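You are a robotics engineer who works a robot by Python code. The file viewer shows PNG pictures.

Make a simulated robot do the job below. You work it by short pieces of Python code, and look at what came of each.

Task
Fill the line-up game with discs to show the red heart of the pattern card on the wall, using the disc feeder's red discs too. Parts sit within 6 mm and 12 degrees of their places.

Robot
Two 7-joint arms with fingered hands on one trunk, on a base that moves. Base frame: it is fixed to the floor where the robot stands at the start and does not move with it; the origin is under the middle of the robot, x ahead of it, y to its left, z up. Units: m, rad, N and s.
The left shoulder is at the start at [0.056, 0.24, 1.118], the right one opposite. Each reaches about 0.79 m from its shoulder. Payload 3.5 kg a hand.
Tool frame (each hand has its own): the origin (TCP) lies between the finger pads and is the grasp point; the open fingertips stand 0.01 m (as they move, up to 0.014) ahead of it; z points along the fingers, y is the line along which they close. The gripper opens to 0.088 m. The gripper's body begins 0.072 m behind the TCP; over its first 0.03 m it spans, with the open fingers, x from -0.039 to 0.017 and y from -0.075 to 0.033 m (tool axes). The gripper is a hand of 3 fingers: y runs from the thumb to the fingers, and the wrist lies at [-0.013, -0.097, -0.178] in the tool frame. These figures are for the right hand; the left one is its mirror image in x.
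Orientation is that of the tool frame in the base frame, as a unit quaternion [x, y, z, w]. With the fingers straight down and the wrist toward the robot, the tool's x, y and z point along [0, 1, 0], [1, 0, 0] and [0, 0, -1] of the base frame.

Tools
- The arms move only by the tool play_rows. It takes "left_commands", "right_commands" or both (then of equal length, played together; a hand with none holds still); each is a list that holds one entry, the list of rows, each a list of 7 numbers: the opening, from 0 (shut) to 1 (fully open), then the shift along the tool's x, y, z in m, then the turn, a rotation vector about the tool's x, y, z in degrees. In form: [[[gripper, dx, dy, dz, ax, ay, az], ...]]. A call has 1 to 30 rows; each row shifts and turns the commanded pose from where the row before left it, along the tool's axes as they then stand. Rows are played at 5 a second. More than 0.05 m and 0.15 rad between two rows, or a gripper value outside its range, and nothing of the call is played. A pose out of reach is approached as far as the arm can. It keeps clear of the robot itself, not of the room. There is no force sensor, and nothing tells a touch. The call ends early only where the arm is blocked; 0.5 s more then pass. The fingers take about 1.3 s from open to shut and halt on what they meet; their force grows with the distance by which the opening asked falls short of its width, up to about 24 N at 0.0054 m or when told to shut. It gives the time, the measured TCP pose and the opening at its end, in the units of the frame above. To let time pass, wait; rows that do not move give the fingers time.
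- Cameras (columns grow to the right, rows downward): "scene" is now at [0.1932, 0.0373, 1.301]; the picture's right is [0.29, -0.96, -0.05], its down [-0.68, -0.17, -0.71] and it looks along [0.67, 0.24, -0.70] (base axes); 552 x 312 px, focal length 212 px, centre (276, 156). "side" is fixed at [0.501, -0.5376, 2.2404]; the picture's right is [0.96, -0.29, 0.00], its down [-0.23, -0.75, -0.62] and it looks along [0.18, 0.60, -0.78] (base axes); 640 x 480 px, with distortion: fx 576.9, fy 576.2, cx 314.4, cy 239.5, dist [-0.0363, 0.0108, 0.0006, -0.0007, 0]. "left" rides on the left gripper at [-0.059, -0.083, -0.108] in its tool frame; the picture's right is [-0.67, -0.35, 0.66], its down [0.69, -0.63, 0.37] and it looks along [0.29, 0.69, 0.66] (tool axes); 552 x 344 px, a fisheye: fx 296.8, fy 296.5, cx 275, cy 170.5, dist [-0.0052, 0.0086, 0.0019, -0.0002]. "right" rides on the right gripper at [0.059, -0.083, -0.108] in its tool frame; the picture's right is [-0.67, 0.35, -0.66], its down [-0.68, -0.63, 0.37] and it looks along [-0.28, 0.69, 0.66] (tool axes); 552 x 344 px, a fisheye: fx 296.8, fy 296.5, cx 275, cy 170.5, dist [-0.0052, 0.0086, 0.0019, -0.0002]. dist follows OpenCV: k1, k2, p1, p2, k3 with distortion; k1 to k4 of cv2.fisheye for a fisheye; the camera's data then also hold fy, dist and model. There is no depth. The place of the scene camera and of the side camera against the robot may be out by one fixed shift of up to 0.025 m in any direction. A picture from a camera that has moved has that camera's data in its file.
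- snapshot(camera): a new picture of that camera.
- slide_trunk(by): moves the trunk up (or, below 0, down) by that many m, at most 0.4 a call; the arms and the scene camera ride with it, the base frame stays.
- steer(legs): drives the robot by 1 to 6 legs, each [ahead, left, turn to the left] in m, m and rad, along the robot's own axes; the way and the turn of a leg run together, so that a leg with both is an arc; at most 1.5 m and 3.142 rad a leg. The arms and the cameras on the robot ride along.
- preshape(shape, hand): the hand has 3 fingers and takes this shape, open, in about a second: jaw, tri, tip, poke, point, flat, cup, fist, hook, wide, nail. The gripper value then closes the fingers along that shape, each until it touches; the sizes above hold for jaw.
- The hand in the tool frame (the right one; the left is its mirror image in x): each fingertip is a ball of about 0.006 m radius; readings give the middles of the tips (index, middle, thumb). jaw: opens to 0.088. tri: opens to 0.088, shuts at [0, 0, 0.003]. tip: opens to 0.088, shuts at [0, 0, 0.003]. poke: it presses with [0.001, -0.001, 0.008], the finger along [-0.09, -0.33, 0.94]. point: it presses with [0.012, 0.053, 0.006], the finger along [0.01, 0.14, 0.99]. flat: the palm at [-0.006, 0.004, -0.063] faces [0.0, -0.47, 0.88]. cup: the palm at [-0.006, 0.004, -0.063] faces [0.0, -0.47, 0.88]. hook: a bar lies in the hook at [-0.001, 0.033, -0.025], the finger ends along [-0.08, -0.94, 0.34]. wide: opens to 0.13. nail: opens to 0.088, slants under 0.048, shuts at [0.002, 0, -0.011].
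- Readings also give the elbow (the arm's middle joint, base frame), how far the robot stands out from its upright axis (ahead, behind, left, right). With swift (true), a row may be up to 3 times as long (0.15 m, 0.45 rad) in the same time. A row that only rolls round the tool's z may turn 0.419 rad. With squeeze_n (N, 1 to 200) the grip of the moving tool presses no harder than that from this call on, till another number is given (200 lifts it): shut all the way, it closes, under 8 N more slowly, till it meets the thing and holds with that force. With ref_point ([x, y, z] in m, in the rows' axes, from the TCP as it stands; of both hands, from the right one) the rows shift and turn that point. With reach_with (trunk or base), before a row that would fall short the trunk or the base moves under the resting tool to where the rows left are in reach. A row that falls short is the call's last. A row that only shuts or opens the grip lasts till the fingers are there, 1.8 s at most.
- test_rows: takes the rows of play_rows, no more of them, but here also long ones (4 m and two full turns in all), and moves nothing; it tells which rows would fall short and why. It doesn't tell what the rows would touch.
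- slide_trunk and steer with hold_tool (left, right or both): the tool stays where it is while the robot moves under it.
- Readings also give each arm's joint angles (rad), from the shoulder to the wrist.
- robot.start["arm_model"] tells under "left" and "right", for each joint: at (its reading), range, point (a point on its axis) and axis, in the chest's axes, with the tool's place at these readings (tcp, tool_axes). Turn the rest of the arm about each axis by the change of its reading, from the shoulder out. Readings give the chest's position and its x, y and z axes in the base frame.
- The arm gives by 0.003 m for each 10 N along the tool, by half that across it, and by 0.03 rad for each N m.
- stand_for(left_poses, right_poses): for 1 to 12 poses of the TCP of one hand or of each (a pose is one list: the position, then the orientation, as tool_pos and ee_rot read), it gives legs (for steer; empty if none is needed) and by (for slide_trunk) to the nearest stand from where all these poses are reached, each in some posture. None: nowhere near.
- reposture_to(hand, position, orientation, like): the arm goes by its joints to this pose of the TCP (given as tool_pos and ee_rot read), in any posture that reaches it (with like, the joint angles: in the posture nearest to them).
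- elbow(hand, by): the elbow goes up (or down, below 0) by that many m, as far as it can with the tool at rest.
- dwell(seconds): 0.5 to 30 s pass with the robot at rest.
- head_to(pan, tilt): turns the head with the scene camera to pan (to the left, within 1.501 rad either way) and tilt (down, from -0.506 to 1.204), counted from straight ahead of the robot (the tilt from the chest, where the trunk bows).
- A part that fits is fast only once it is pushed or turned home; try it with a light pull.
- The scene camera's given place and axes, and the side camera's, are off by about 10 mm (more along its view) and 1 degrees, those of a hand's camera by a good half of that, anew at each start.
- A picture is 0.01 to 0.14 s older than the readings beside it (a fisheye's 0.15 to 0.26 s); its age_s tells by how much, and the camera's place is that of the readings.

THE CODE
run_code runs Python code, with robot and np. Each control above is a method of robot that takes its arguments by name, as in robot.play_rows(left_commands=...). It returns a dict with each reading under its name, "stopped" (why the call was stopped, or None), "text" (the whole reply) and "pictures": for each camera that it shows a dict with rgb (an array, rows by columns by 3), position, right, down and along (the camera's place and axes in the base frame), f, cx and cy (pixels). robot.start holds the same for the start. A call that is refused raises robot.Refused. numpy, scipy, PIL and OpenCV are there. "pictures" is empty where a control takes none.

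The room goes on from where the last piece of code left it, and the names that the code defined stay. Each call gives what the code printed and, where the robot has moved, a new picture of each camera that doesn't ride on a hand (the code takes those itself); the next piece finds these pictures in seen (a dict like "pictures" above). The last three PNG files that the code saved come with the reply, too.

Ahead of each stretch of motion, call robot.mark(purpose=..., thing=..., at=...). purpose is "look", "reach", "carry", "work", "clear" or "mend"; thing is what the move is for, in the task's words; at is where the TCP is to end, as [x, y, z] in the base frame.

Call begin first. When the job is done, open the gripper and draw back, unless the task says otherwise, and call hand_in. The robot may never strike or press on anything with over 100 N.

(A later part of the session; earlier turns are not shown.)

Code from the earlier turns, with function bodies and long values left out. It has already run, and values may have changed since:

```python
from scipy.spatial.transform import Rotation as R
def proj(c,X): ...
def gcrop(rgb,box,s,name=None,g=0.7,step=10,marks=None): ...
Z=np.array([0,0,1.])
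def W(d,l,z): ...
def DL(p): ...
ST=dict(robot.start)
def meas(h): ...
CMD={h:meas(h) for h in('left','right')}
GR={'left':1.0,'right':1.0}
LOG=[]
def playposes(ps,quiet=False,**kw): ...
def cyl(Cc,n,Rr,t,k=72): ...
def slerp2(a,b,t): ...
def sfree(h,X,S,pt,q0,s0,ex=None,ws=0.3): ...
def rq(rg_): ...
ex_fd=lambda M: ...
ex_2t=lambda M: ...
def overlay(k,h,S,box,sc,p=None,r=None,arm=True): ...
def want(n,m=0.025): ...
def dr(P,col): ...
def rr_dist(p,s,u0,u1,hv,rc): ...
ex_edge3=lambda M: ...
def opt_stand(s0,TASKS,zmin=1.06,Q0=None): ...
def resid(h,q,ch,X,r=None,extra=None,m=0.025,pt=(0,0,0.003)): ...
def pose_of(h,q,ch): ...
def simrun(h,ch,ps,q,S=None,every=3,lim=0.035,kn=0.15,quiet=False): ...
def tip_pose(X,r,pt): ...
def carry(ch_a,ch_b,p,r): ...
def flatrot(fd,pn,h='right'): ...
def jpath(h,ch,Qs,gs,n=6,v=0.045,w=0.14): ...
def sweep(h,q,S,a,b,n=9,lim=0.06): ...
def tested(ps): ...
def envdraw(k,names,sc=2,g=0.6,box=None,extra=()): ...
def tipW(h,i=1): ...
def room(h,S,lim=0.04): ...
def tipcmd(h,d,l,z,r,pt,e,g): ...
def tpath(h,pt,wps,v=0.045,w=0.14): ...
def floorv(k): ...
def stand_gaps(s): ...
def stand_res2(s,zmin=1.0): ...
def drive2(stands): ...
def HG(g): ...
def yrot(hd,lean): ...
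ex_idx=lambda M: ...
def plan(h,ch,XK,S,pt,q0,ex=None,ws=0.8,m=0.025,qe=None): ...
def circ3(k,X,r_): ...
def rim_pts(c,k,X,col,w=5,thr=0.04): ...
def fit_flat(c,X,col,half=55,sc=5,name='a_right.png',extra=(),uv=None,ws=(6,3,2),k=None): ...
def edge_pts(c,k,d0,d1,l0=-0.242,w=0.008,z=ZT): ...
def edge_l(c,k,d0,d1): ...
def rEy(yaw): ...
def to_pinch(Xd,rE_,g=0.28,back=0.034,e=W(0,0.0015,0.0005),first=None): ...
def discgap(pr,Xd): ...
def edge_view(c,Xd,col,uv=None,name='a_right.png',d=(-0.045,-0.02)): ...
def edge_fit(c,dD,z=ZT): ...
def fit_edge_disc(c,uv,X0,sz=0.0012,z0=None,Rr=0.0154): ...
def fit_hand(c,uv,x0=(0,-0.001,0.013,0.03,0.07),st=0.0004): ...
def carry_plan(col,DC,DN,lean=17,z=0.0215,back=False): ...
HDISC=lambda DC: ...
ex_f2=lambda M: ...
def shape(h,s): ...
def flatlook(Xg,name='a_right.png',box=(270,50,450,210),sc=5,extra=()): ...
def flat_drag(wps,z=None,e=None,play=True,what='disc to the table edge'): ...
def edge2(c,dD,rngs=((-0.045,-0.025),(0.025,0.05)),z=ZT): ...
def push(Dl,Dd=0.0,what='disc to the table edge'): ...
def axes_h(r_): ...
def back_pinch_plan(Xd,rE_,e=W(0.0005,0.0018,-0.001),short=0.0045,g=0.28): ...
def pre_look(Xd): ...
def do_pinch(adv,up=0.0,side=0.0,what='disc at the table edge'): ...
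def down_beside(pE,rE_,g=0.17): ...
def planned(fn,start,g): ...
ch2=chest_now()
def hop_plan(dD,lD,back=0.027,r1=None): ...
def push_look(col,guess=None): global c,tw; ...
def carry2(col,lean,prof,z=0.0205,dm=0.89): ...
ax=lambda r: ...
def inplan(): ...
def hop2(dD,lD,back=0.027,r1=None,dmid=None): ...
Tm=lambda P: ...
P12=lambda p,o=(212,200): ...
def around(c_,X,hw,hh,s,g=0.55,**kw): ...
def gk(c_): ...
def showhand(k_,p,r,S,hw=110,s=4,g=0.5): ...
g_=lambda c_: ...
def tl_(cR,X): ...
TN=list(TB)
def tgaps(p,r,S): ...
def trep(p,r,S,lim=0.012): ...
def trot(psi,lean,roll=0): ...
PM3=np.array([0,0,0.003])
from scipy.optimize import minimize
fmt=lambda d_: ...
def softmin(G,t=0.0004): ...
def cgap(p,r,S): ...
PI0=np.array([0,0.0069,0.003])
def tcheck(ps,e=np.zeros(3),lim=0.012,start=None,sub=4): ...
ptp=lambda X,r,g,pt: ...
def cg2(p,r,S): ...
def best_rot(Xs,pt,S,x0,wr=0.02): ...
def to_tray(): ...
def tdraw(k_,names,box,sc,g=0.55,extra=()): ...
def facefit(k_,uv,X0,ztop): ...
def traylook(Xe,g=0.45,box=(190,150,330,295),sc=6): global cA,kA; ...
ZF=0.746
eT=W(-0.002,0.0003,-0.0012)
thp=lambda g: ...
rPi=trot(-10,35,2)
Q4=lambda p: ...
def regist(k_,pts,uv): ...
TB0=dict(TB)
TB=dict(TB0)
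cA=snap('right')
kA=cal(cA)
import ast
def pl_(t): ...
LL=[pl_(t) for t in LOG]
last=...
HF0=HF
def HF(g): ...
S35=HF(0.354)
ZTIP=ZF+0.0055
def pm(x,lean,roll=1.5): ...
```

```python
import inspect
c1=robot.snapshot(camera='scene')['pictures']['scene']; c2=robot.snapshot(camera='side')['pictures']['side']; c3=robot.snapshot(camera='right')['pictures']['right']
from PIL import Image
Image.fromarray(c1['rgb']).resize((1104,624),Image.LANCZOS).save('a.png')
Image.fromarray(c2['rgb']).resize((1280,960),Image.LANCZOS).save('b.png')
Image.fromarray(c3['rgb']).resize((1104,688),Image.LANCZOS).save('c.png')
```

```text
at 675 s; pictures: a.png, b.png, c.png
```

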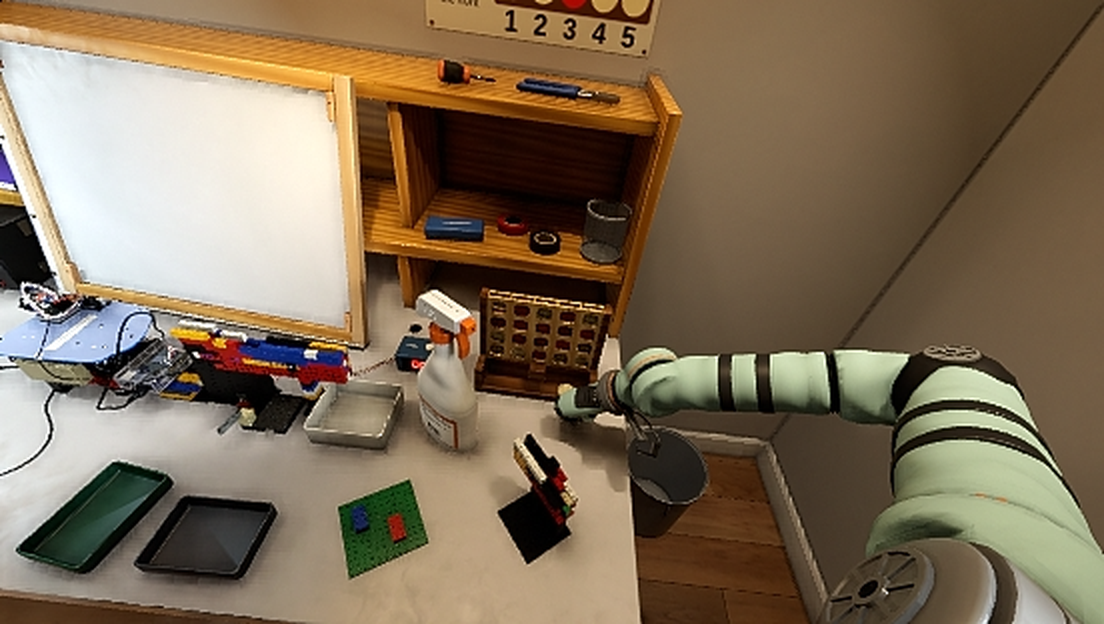

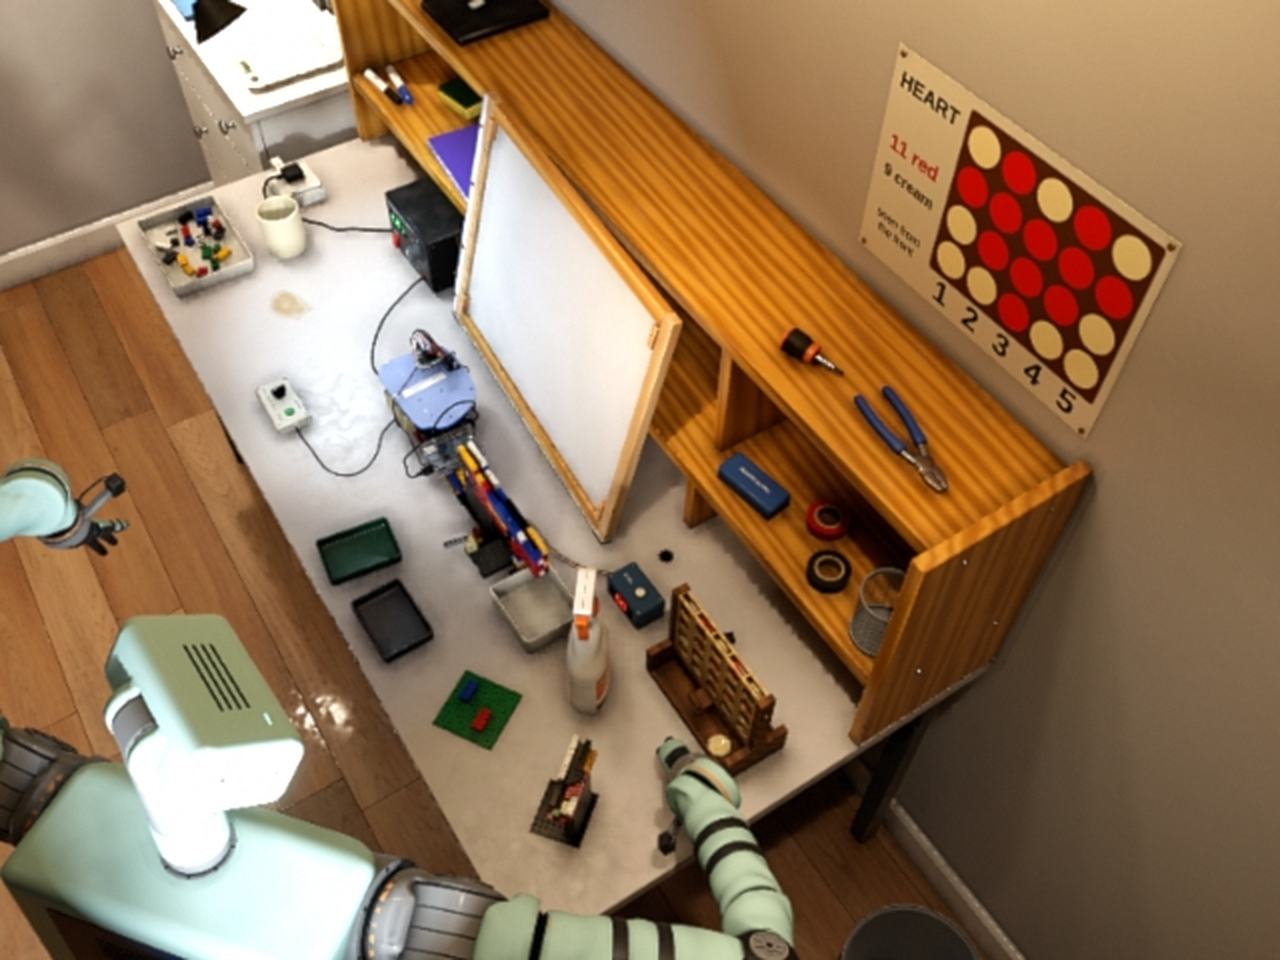

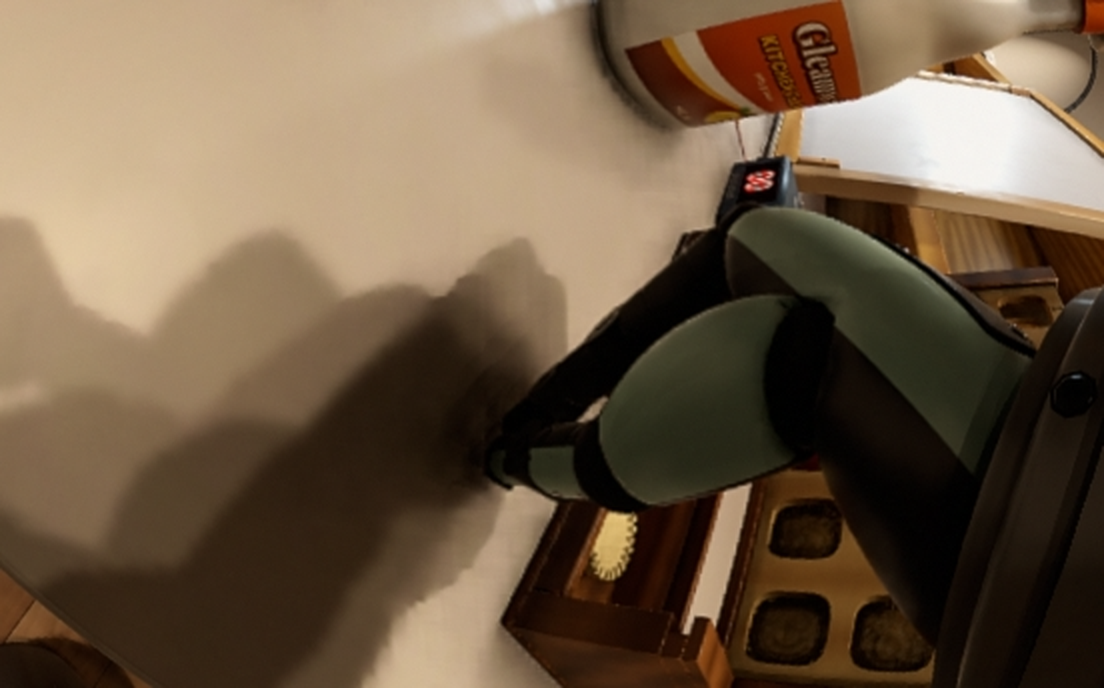

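```python
import types
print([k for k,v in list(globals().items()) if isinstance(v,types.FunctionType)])
print(PM3,PI0); print((HF(0.354)*1000).round(1)[:30]); print(len(HF(0.354)))
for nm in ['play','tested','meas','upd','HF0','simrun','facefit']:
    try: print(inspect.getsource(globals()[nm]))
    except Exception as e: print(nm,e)
print(ST['right_fingertips'],GR)
```

```text
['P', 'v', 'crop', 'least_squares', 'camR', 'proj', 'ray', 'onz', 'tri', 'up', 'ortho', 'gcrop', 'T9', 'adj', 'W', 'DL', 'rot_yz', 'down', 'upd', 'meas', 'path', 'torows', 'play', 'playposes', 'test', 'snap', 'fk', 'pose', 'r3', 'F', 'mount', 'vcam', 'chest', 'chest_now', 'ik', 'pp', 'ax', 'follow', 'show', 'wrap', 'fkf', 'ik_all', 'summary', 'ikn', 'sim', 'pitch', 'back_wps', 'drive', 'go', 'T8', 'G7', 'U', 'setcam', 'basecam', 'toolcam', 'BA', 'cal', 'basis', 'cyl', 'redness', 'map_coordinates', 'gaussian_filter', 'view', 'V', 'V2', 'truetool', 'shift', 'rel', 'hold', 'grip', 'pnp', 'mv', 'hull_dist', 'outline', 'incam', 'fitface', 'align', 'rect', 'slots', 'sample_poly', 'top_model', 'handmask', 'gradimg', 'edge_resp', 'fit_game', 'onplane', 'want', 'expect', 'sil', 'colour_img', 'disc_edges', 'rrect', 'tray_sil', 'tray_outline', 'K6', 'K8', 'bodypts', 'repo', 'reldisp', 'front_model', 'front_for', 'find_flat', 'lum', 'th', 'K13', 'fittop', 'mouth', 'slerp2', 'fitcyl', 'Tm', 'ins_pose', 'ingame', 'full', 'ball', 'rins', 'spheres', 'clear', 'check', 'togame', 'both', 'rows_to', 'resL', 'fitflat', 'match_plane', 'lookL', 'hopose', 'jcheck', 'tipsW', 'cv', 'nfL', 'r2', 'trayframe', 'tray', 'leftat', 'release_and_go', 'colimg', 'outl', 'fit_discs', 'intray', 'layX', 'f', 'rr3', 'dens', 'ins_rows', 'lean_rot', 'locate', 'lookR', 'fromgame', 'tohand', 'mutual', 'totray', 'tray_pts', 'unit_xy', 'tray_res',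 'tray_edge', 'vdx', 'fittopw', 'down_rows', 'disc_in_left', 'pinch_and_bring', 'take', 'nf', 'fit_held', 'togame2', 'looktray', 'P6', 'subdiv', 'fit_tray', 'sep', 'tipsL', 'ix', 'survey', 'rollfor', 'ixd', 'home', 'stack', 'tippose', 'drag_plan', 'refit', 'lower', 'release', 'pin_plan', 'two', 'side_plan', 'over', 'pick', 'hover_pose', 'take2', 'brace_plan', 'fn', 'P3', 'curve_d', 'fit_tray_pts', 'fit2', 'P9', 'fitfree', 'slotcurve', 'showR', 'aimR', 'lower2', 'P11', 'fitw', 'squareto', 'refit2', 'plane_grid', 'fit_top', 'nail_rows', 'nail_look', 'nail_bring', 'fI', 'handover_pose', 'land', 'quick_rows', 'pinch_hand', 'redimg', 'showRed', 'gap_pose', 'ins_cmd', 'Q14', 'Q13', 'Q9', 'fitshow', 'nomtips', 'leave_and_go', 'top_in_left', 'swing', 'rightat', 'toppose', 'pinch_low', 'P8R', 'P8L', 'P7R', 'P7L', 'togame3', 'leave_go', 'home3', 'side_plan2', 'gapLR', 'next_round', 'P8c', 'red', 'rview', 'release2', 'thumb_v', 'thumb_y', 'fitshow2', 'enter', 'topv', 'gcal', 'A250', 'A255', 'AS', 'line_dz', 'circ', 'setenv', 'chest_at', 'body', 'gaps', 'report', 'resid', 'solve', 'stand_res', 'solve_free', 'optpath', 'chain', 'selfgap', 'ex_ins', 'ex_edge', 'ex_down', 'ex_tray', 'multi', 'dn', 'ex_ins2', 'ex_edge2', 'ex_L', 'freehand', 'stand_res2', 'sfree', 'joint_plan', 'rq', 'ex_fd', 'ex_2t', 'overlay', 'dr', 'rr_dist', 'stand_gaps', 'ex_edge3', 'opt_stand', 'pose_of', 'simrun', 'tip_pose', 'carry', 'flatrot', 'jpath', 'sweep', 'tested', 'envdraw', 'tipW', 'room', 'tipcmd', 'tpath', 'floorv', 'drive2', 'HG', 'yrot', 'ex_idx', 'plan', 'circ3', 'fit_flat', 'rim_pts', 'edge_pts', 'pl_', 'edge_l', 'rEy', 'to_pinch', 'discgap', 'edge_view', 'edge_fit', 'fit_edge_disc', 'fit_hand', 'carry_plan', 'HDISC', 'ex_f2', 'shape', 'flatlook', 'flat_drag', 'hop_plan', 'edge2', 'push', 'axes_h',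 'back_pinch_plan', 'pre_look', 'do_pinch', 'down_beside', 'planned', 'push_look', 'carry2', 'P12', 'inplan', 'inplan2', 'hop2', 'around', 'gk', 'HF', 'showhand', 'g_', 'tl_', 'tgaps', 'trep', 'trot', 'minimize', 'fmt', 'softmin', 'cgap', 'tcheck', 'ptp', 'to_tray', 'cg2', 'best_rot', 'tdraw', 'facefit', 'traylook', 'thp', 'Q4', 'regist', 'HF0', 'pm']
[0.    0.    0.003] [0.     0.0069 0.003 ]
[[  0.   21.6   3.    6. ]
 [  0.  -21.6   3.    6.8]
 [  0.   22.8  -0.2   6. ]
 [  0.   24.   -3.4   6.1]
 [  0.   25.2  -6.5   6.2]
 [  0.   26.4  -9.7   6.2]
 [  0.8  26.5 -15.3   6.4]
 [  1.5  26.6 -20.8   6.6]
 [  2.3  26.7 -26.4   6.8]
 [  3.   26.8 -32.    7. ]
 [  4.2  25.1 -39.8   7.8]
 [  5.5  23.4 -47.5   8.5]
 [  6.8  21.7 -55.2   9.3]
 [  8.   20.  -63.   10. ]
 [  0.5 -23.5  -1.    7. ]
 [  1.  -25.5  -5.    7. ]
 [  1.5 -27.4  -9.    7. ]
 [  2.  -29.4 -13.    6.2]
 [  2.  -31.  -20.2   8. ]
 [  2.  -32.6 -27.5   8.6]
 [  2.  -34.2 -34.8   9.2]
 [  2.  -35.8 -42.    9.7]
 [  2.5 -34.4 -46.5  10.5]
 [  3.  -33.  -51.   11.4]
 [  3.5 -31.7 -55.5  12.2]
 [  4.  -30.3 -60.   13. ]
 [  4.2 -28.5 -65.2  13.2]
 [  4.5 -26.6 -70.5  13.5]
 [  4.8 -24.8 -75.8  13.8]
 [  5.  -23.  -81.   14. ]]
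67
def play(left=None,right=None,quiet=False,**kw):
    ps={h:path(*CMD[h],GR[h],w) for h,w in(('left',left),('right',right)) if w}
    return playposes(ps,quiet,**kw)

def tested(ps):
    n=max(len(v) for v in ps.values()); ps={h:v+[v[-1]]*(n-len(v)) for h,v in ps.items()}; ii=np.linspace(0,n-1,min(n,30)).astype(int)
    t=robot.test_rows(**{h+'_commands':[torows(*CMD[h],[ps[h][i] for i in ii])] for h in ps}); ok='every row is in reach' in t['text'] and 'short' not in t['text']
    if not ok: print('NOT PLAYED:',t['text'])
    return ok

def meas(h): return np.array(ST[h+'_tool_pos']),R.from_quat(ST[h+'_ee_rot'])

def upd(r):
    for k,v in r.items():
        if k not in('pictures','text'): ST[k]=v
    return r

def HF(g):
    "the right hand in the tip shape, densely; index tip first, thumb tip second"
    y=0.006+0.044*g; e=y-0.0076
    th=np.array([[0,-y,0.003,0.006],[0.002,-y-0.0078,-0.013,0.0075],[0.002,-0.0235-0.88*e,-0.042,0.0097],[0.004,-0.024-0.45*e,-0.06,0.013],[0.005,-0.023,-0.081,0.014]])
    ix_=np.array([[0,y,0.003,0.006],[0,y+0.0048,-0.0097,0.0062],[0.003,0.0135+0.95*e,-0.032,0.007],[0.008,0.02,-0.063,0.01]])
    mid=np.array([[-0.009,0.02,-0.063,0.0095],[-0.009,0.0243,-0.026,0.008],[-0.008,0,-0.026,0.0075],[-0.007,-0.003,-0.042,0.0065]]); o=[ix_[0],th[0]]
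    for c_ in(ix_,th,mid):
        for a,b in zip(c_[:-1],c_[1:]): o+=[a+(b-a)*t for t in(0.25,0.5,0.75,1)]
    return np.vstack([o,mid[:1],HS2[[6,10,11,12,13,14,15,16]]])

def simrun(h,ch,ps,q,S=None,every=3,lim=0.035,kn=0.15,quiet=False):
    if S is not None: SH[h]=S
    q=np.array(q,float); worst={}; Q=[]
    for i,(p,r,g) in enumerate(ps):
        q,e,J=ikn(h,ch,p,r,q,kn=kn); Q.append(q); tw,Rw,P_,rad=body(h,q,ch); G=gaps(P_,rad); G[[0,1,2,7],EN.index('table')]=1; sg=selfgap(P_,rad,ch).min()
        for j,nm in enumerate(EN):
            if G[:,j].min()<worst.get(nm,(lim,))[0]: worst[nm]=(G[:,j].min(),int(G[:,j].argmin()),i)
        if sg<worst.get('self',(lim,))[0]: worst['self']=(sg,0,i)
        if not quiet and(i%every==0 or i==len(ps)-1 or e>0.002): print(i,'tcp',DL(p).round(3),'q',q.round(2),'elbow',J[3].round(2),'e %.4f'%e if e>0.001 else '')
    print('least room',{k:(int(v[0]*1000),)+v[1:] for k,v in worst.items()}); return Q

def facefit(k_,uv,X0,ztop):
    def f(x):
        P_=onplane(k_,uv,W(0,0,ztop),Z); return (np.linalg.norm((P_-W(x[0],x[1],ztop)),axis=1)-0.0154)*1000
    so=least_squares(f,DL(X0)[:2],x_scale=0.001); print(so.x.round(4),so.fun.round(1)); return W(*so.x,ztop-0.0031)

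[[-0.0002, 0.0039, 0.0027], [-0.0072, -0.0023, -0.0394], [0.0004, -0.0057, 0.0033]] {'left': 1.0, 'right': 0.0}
at 675 s; pictures: none, as the robot has not moved
```

```python
print(DL(CMD['right'][0]).round(4), DL(meas('right')[0]).round(4))
for lean,psi,d,l in [(20,-16,0.8282,-0.1336),(22,-17,0.829,-0.1343),(24,-18,0.8298,-0.135),(24,-14,0.8290,-0.135),(20,-12,0.8265,-0.1336),(16,-14,0.8265,-0.133),(16,-18,0.8265,-0.133)]:
    r=trot(psi,lean,1.5); p=W(d,l,0.752)-r.apply(PM3); print(lean,psi,d,l,fmt(trep(p,r,HF(0.354),0.008)))
```

```text
[ 0.7705 -0.1486  0.7521] [ 0.7684 -0.1483  0.7517]
20 -16 0.8282 -0.1336 {'wall': (1.3, 21), 'lip': (2.3, 15), 'handle': (1.8, 10), 'tab': (2.5, 10), 'slider': (3.2, 33)}
22 -17 0.829 -0.1343 {'wall': (1.8, 21), 'lip': (2.4, 15), 'handle': (2.0, 11), 'tab': (2.6, 10), 'slider': (3.0, 33), 'grid': (8.0, 33)}
24 -18 0.8298 -0.135 {'wall': (2.4, 21), 'lip': (2.4, 15), 'handle': (2.0, 11), 'tab': (2.7, 10), 'slider': (2.8, 33), 'grid': (7.8, 33)}
24 -14 0.829 -0.135 {'wall': (0.1, 21), 'lip': (3.1, 15), 'handle': (3.2, 10), 'tab': (4.2, 9), 'slider': (5.2, 33)}
20 -12 0.8265 -0.1336 {'wall': (-0.5, 21), 'lip': (2.3, 15), 'handle': (2.8, 9), 'tab': (3.6, 9), 'slider': (6.4, 33)}
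16 -14 0.8265 -0.133 {'wall': (-0.0, 21), 'lip': (2.2, 15), 'handle': (2.3, 10), 'tab': (2.6, 9), 'slider': (3.6, 33)}
16 -18 0.8265 -0.133 {'wall': (1.9, 21), 'lip': (0.8, 14), 'handle': (1.4, 11), 'tab': (1.8, 10), 'slider': (2.1, 33), 'grid': (6.9, 32)}
at 675 s; pictures: none, as the robot has not moved
```

```python
rP=trot(-18,24,1.5); p0,r0=CMD['right']
tp=lambda d,l,z,g,r=None:ptp(W(d,l,z),rP if r is None else r,g,PM3)
ps=[tp(0.779,-0.146,0.7635,0,slerp2(r0,rP,0.3)),tp(0.797,-0.141,0.7715,0,slerp2(r0,rP,0.65)),tp(0.812,-0.137,0.7715,0),tp(0.8205,-0.136,0.7635,0),tp(0.8212,-0.136,0.7575,0),tp(0.8212,-0.136,0.7562,0),tp(0.8245,-0.135,0.7562,0),tp(0.8277,-0.134,0.7562,0),tp(0.8262,-0.134,0.7612,0),tp(0.8255,-0.1345,0.7625,0),tp(0.8255,-0.1345,0.7625,0.2),tp(0.8255,-0.1345,0.7625,0.354)]
for i,(p,r,g) in enumerate(ps): print(i,DL(p).round(4),fmt(trep(p+eT,r,HF(g),0.008)))
print(tcheck(ps,eT,start=(p0,r0,0)))
q=np.array(ST['right_joint angles']); _=simrun('right',ch2,ps,q,None,every=4,kn=0.04); print(tested({'right':ps}))
```

```text
0 [ 0.7799 -0.1461  0.7675] {}
1 [ 0.7979 -0.141   0.7755] {}
2 [ 0.8129 -0.1369  0.7754] {}
3 [ 0.8214 -0.1359  0.7674] {'lip': (5.8, 1)}
4 [ 0.8221 -0.1359  0.7614] {'lip': (2.5, 14), 'handle': (7.9, 31)}
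5 [ 0.8221 -0.1359  0.7601] {'lip': (1.6, 14), 'handle': (7.8, 31)}
6 [ 0.8254 -0.1349  0.7601] {'lip': (4.3, 14), 'handle': (6.8, 31), 'tab': (7.8, 32), 'slider': (7.2, 33)}
7 [ 0.8286 -0.1339  0.7601] {'lip': (6.9, 15), 'handle': (6.2, 31), 'tab': (6.9, 32), 'slider': (4.0, 33)}
8 [ 0.8271 -0.1339  0.7651] {'handle': (7.0, 31), 'tab': (7.2, 33), 'slider': (5.4, 33)}
9 [ 0.8264 -0.1344  0.7664] {'handle': (7.8, 32), 'tab': (7.8, 33), 'slider': (6.1, 33)}
10 [ 0.8264 -0.1344  0.7664] {'lip': (6.9, 1), 'handle': (6.9, 10), 'tab': (7.8, 33), 'slider': (6.1, 33)}
11 [ 0.8264 -0.1344  0.7664] {'wall': (4.1, 19), 'lip': (5.5, 1), 'handle': (2.1, 10), 'tab': (2.9, 9), 'slider': (6.1, 33)}
{'lip': (1.6, 14, 5), 'handle': (2.1, 10, 11), 'tab': (2.9, 9, 11), 'slider': (4.0, 33, 7), 'grid': (8.0, 33, 7), 'wall': (4.1, 19, 11)}
0 tcp [ 0.78  -0.146  0.767] q [ 0.37  1.42 -0.69  1.9   1.01 -0.57  0.07] elbow [ 0.61 -0.47  1.06] 
4 tcp [ 0.822 -0.136  0.761] q [ 0.43  1.27 -0.63  1.78  0.89 -0.77  0.31] elbow [ 0.61 -0.45  1.03] 
8 tcp [ 0.827 -0.134  0.765] q [ 0.45  1.28 -0.64  1.76  0.92 -0.77  0.29] elbow [ 0.62 -0.45  1.03] 
11 tcp [ 0.826 -0.134  0.766] q [ 0.44  1.28 -0.64  1.77  0.92 -0.77  0.3 ] elbow [ 0.62 -0.45  1.03] 
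least room {'footR': (0, 8, 6), 'lip': (-2, 1, 5), 'tab': (-12, 3, 7), 'grid': (0, 0, 7), 'tower': (21, 15, 2)}
True
at 675 s; pictures: scene, side
```

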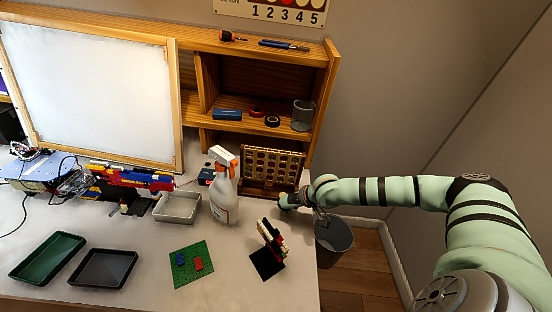

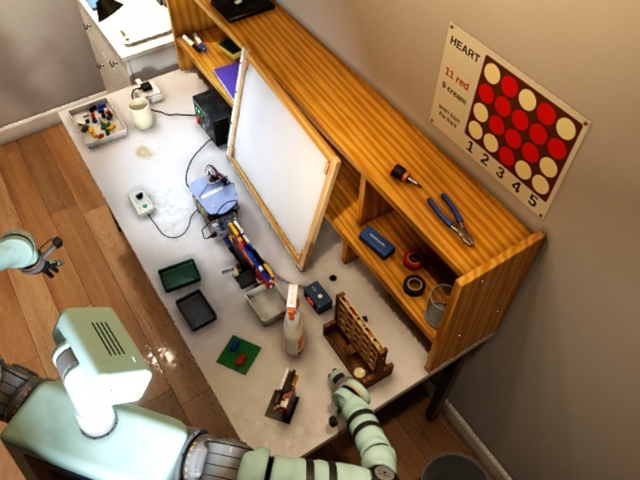

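```python
ps=[tp(0.779,-0.146,0.7635,0,slerp2(r0,rP,0.3)),tp(0.797,-0.141,0.7715,0,slerp2(r0,rP,0.65)),tp(0.812,-0.137,0.7715,0),tp(0.8208,-0.136,0.7645,0),tp(0.822,-0.136,0.7585,0),tp(0.822,-0.136,0.7562,0),tp(0.822,-0.136,0.7562,0),tp(0.8252,-0.135,0.7562,0),tp(0.8284,-0.134,0.7562,0)]
ps+= [ps[-1]]*2
robot.mark(purpose='mend',thing='cream disc in the catch tray',at=[float(x) for x in ps[-1][0]])
playposes({'right':ps})
traylook(W(0.8298,-0.135,0.7491))
Image.fromarray(gcrop(cA['rgb'],(150,100,400,344),4,None,g=0.5)).save('b.png')
```

```text
right n 11 t 677.4 dlz [ 0.8278 -0.1323  0.7623] err mm [-1.5  1.6  2.2] deg [-0.47 -0.16 -0.04] open 0.0 j [ 0.44  1.28 -0.64  1.76  0.91 -0.74  0.28]
[[0.001, 0.0017, 0.003], [-0.0002, -0.0062, 0.0032]] index [ 0.8286 -0.1308  0.7591] thumb [ 0.8273 -0.1387  0.7596] {'lip': (9.9, 14), 'handle': (6.0, 31), 'tab': (6.1, 33), 'slider': (3.0, 33), 'grid': (6.5, 33)}
at 678 s; pictures: scene, side, a.png, b.png
```

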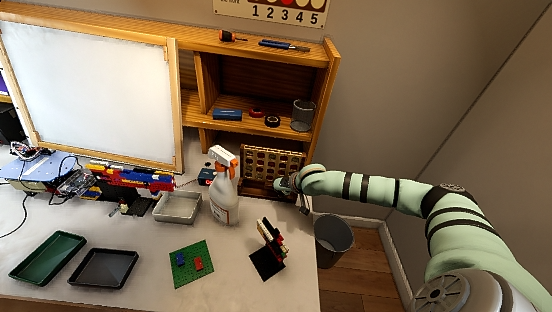

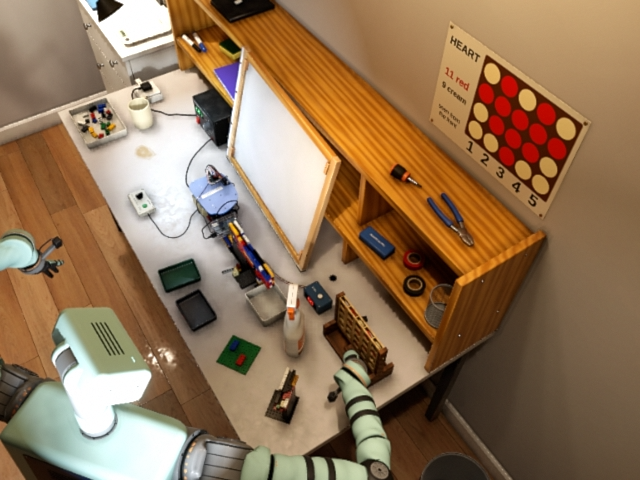

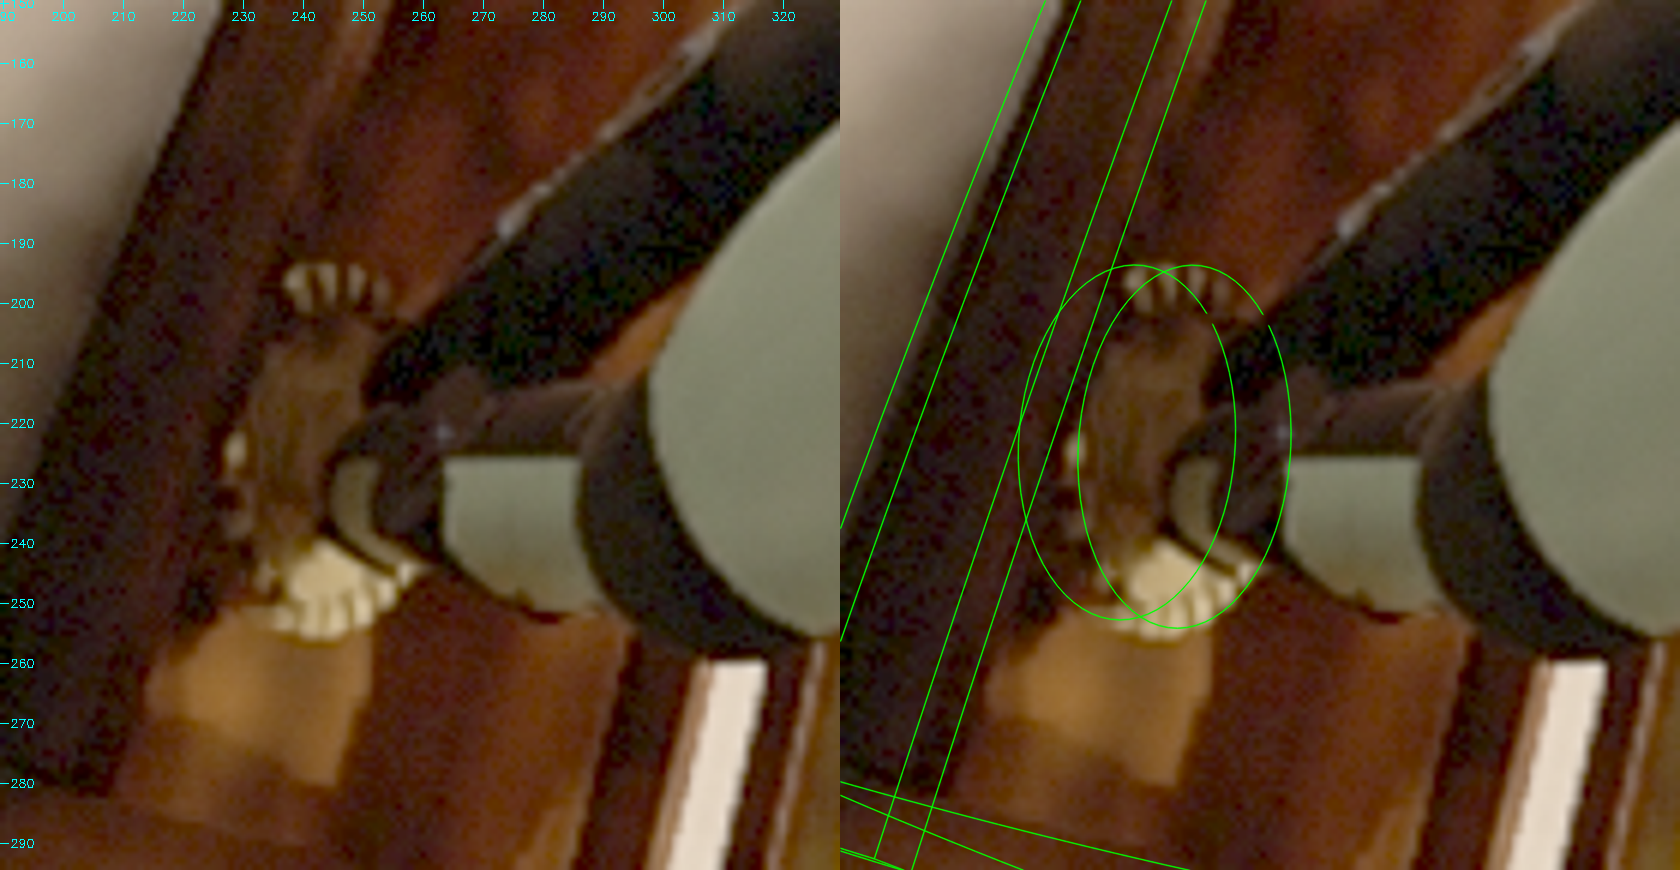

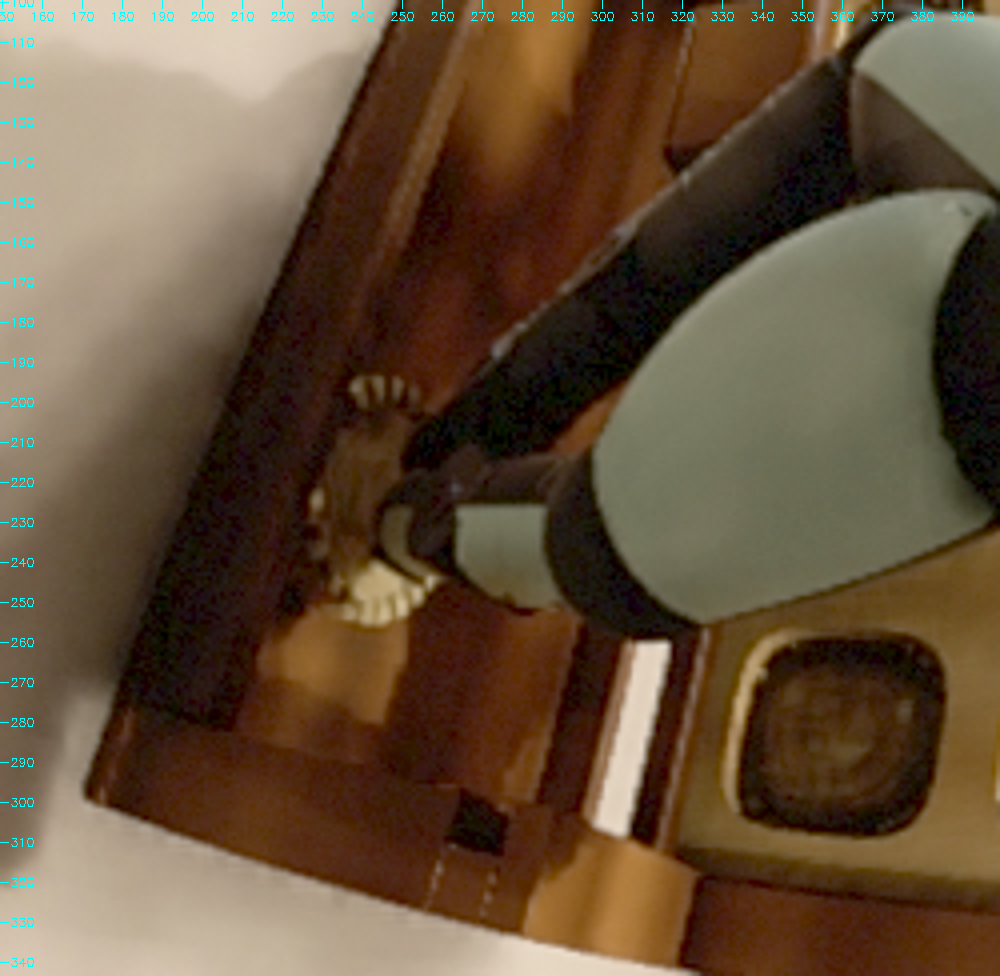

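```python
uv=np.array([(226.8,224),(226.6,233.5),(243,193.3),(237,195.5),(251.5,194.5),(244,256),(250,254.6),(256,249.5),(259.3,245)])
X1=facefit(kA,uv,W(0.829,-0.135,0.7522),0.7522)
Image.fromarray(np.hstack([gcrop(cA['rgb'],(200,170,290,290),8,None,g=0.35,marks=uv),tdraw(kA,['wall','lip'],(200,170,290,290),8,g=0.35,extra=list(cyl(X1,Z,0.0156,0.0062)))])).save('a.png')
for lean,psi in [(20,-16),(20,-18),(22,-17),(24,-18),(18,-17)]:
    r=trot(psi,lean,1.5); p=X1+Z*0.003-r.apply(PM3); print(lean,psi,fmt(trep(p,r,HF(0.354),0.008)))
```

```text
[ 0.8286 -0.1362] [0.3 0.6 1.  1.5 0.8 0.5 0.7 1.  1.4]
20 -16 {'wall': (-1.2, 21), 'lip': (2.7, 15), 'handle': (4.3, 11), 'tab': (4.8, 10), 'slider': (2.8, 33), 'grid': (7.7, 33)}
20 -18 {'wall': (-0.0, 21), 'lip': (2.0, 15), 'handle': (3.7, 11), 'tab': (4.2, 10), 'slider': (2.0, 33), 'grid': (7.0, 33)}
22 -17 {'wall': (0.3, 21), 'lip': (2.1, 15), 'handle': (3.9, 10), 'tab': (4.5, 10), 'slider': (3.4, 33)}
24 -18 {'wall': (1.6, 20), 'lip': (1.5, 15), 'handle': (3.3, 10), 'tab': (4.2, 10), 'slider': (3.9, 33)}
18 -17 {'wall': (-1.4, 21), 'lip': (2.6, 15), 'handle': (4.3, 11), 'tab': (4.7, 10), 'slider': (1.5, 33), 'grid': (6.5, 33)}
at 678 s; pictures: a.png
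```

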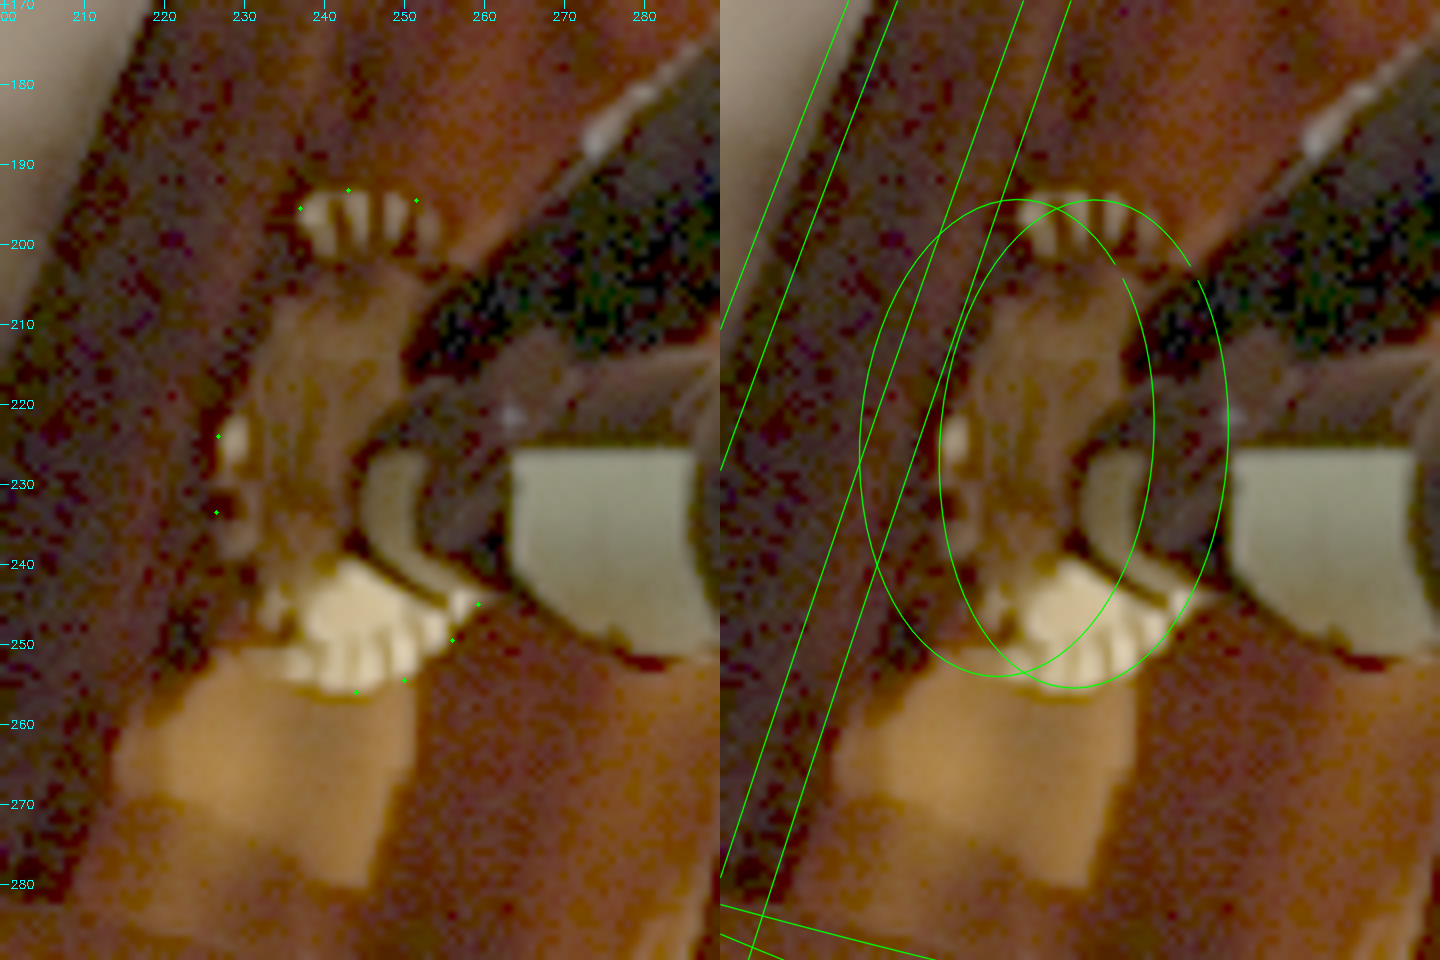

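```python
ps=[tp(0.8297,-0.132,0.7562,0)]*2+[tp(0.8292,-0.1325,0.7595,0),tp(0.827,-0.1345,0.7622,0),tp(0.8262,-0.1355,0.7622,0),tp(0.8262,-0.1355,0.7622,0.17),tp(0.8262,-0.1355,0.7622,0.34)]
print(tcheck(ps,eT+W(0.0005,0.0012,0),start=(*CMD['right'],0)))
ps+=[ps[-1]]*2
robot.mark(purpose='mend',thing='cream disc in the catch tray',at=[float(x) for x in ps[-1][0]])
playposes({'right':ps})
traylook(W(0.8298,-0.135,0.7491),g=0.4)
Image.fromarray(gcrop(cA['rgb'],(150,60,420,344),4,None,g=0.5)).save('b.png')
```

```text
{'lip': (6.3, 1, 6), 'handle': (2.0, 10, 6), 'tab': (2.9, 9, 6), 'slider': (1.5, 33, 0), 'grid': (5.4, 33, 2), 'wall': (4.4, 20, 6)}
right n 9 t 680.9 dlz [ 0.8261 -0.1347  0.7636] err mm [-1.   0.7 -2.5] deg [-0.35  0.07 -0.06] open 0.0296 j [ 0.43  1.3  -0.64  1.77  0.92 -0.74  0.29]
[[0.0003, 0.0205, 0.003], [0.0001, -0.0218, 0.0024]] index [ 0.8332 -0.1155  0.7603] thumb [ 0.8202 -0.1558  0.7618] {'wall': (3.1, 20), 'lip': (5.9, 1), 'handle': (3.0, 10), 'tab': (3.7, 9), 'slider': (4.5, 33), 'grid': (8.0, 33)}
at 681 s; pictures: scene, side, a.png, b.png
```

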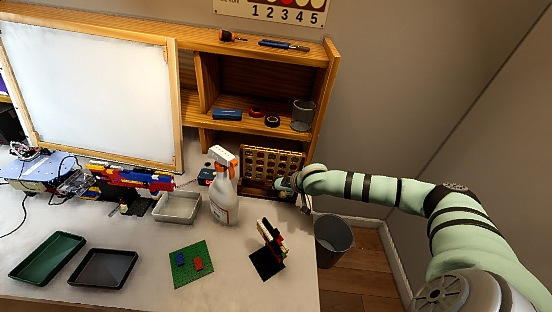

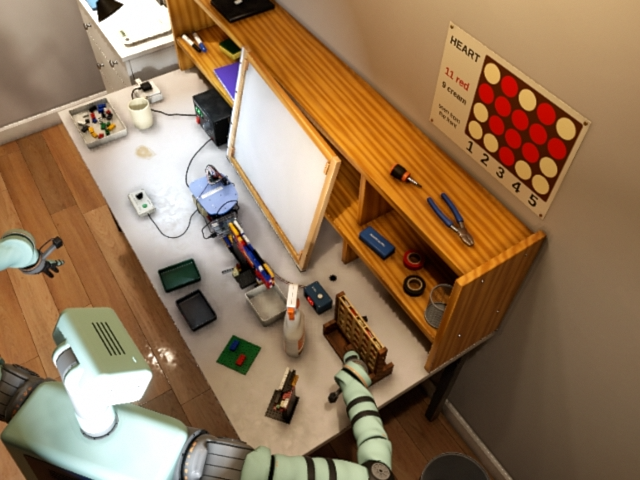

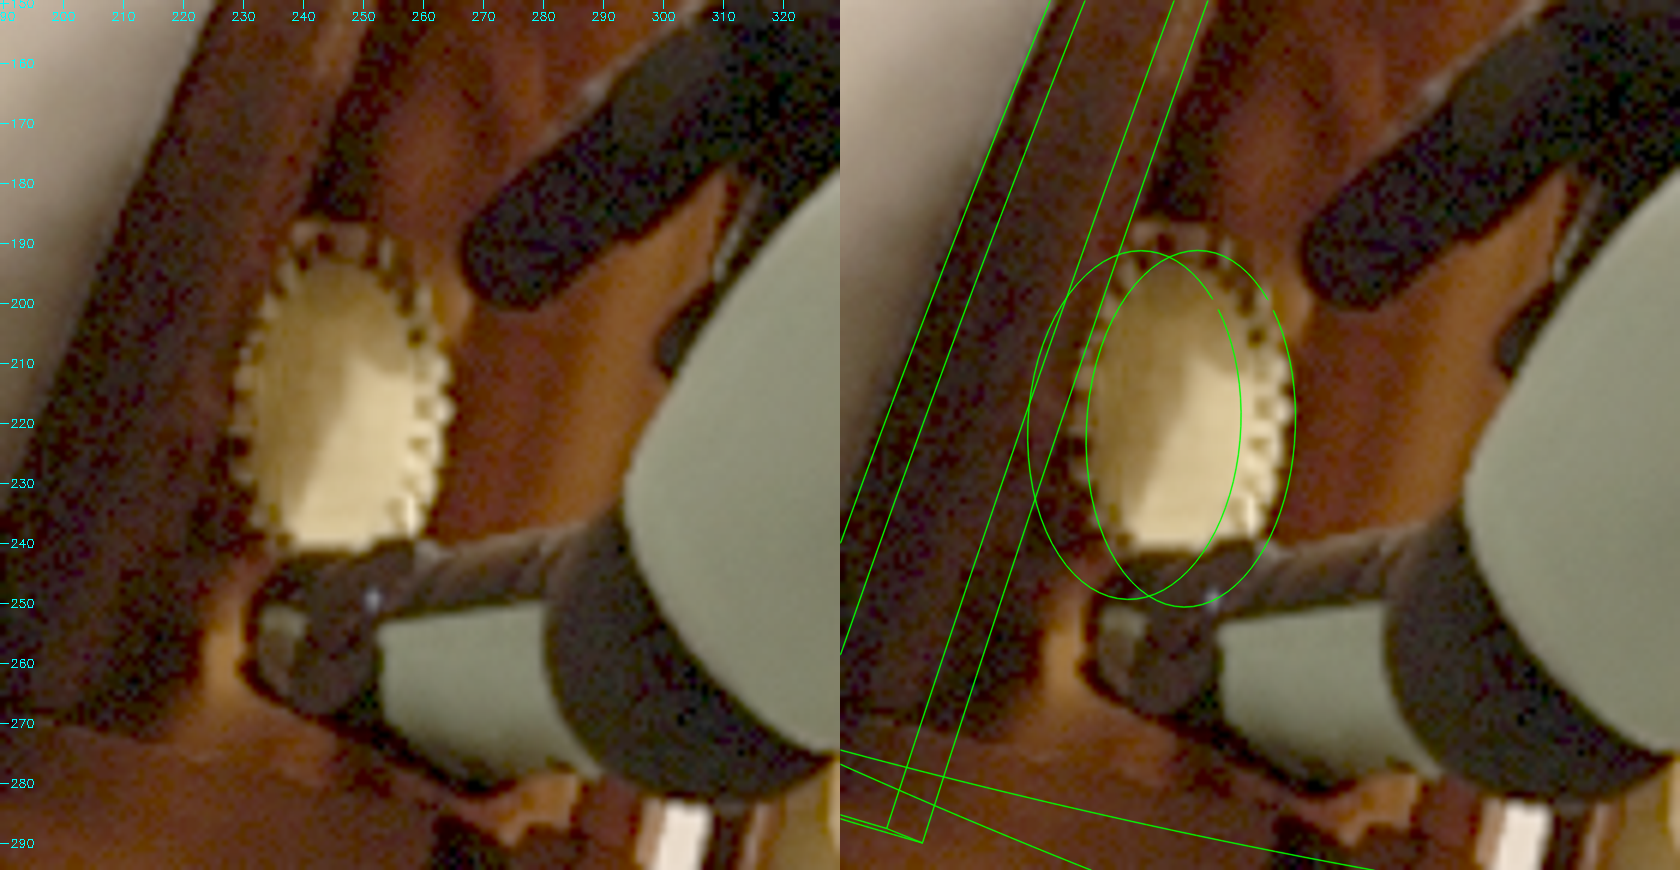

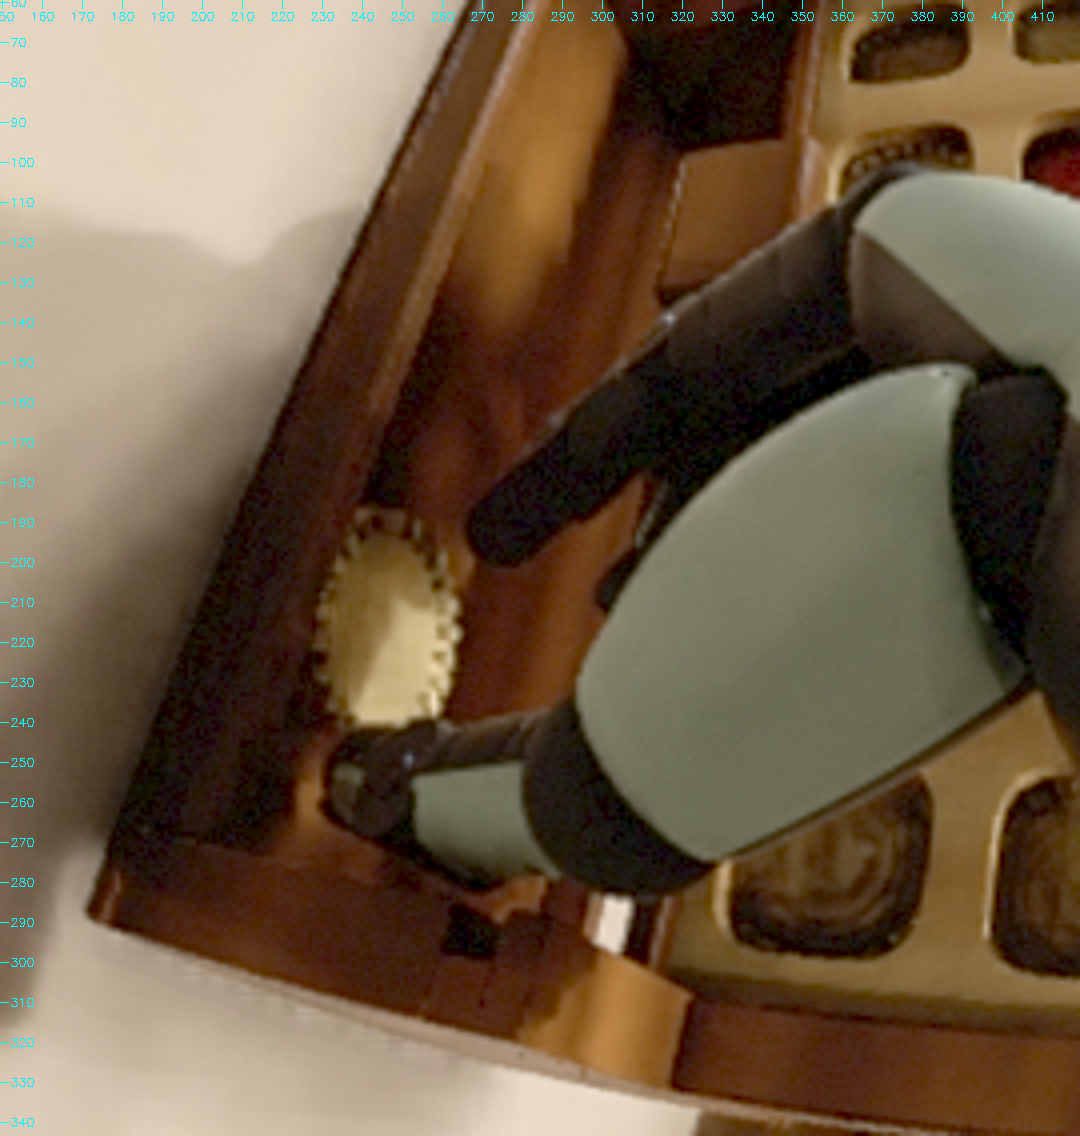

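```python
uv=np.array([(228.3,216),(228.8,227),(232.5,238),(238.5,188),(248,186.6),(255,190),(261.3,199),(264.3,211),(264.7,218),(262.7,229),(230,207)])
X1=facefit(kA,uv,W(0.829,-0.135,0.7522),0.7522)
Image.fromarray(np.hstack([gcrop(cA['rgb'],(200,160,290,280),8,None,g=0.35,marks=uv),tdraw(kA,['wall','lip'],(200,160,290,280),8,g=0.35,extra=list(cyl(X1,Z,0.0156,0.0062)))])).save('a.png')
for lean,psi in [(24,-18),(24,-14),(20,-16),(20,-14),(20,-12),(22,-14),(18,-15),(18,-12),(16,-14)]:
    r=trot(psi,lean,1.5); p=X1+Z*0.003-r.apply(PM3); print(lean,psi,fmt(trep(p,r,HF(0.354),0.008)))
print(proj(kA,np.array([tipW('right',0),tipW('right',2)])))
```

```text
[ 0.8274 -0.1334] [ 0.5  0.7  0.8  1.1  0.  -0.1  0.2  0.6  1.   0.8  0.1]
24 -18 {'wall': (4.5, 20), 'lip': (0.6, 15), 'handle': (0.6, 10), 'tab': (2.1, 9), 'slider': (5.0, 33)}
24 -14 {'wall': (2.2, 21), 'lip': (1.9, 15), 'handle': (2.0, 9), 'tab': (3.2, 9), 'slider': (6.7, 33)}
20 -16 {'wall': (1.7, 21), 'lip': (1.8, 15), 'handle': (1.7, 10), 'tab': (2.4, 9), 'slider': (3.9, 33)}
20 -14 {'wall': (0.5, 21), 'lip': (2.4, 15), 'handle': (2.1, 10), 'tab': (2.8, 9), 'slider': (4.7, 33)}
20 -12 {'wall': (-0.5, 21), 'lip': (3.1, 15), 'handle': (2.6, 9), 'tab': (3.2, 9), 'slider': (5.5, 33)}
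22 -14 {'wall': (1.3, 21), 'lip': (2.1, 15), 'handle': (2.0, 10), 'tab': (2.9, 9), 'slider': (5.7, 33)}
18 -15 {'wall': (0.4, 21), 'lip': (2.4, 15), 'handle': (2.2, 10), 'tab': (2.7, 9), 'slider': (3.3, 33)}
18 -12 {'wall': (-1.0, 21), 'lip': (3.4, 15), 'handle': (2.8, 10), 'tab': (3.1, 9), 'slider': (4.5, 33)}
16 -14 {'wall': (-0.5, 21), 'lip': (3.0, 15), 'handle': (2.7, 10), 'tab': (3.0, 9), 'slider': (2.7, 33), 'grid': (7.7, 32)}
[[274.7928 191.7547]
 [243.2908 254.1379]]
at 681 s; pictures: a.png
```

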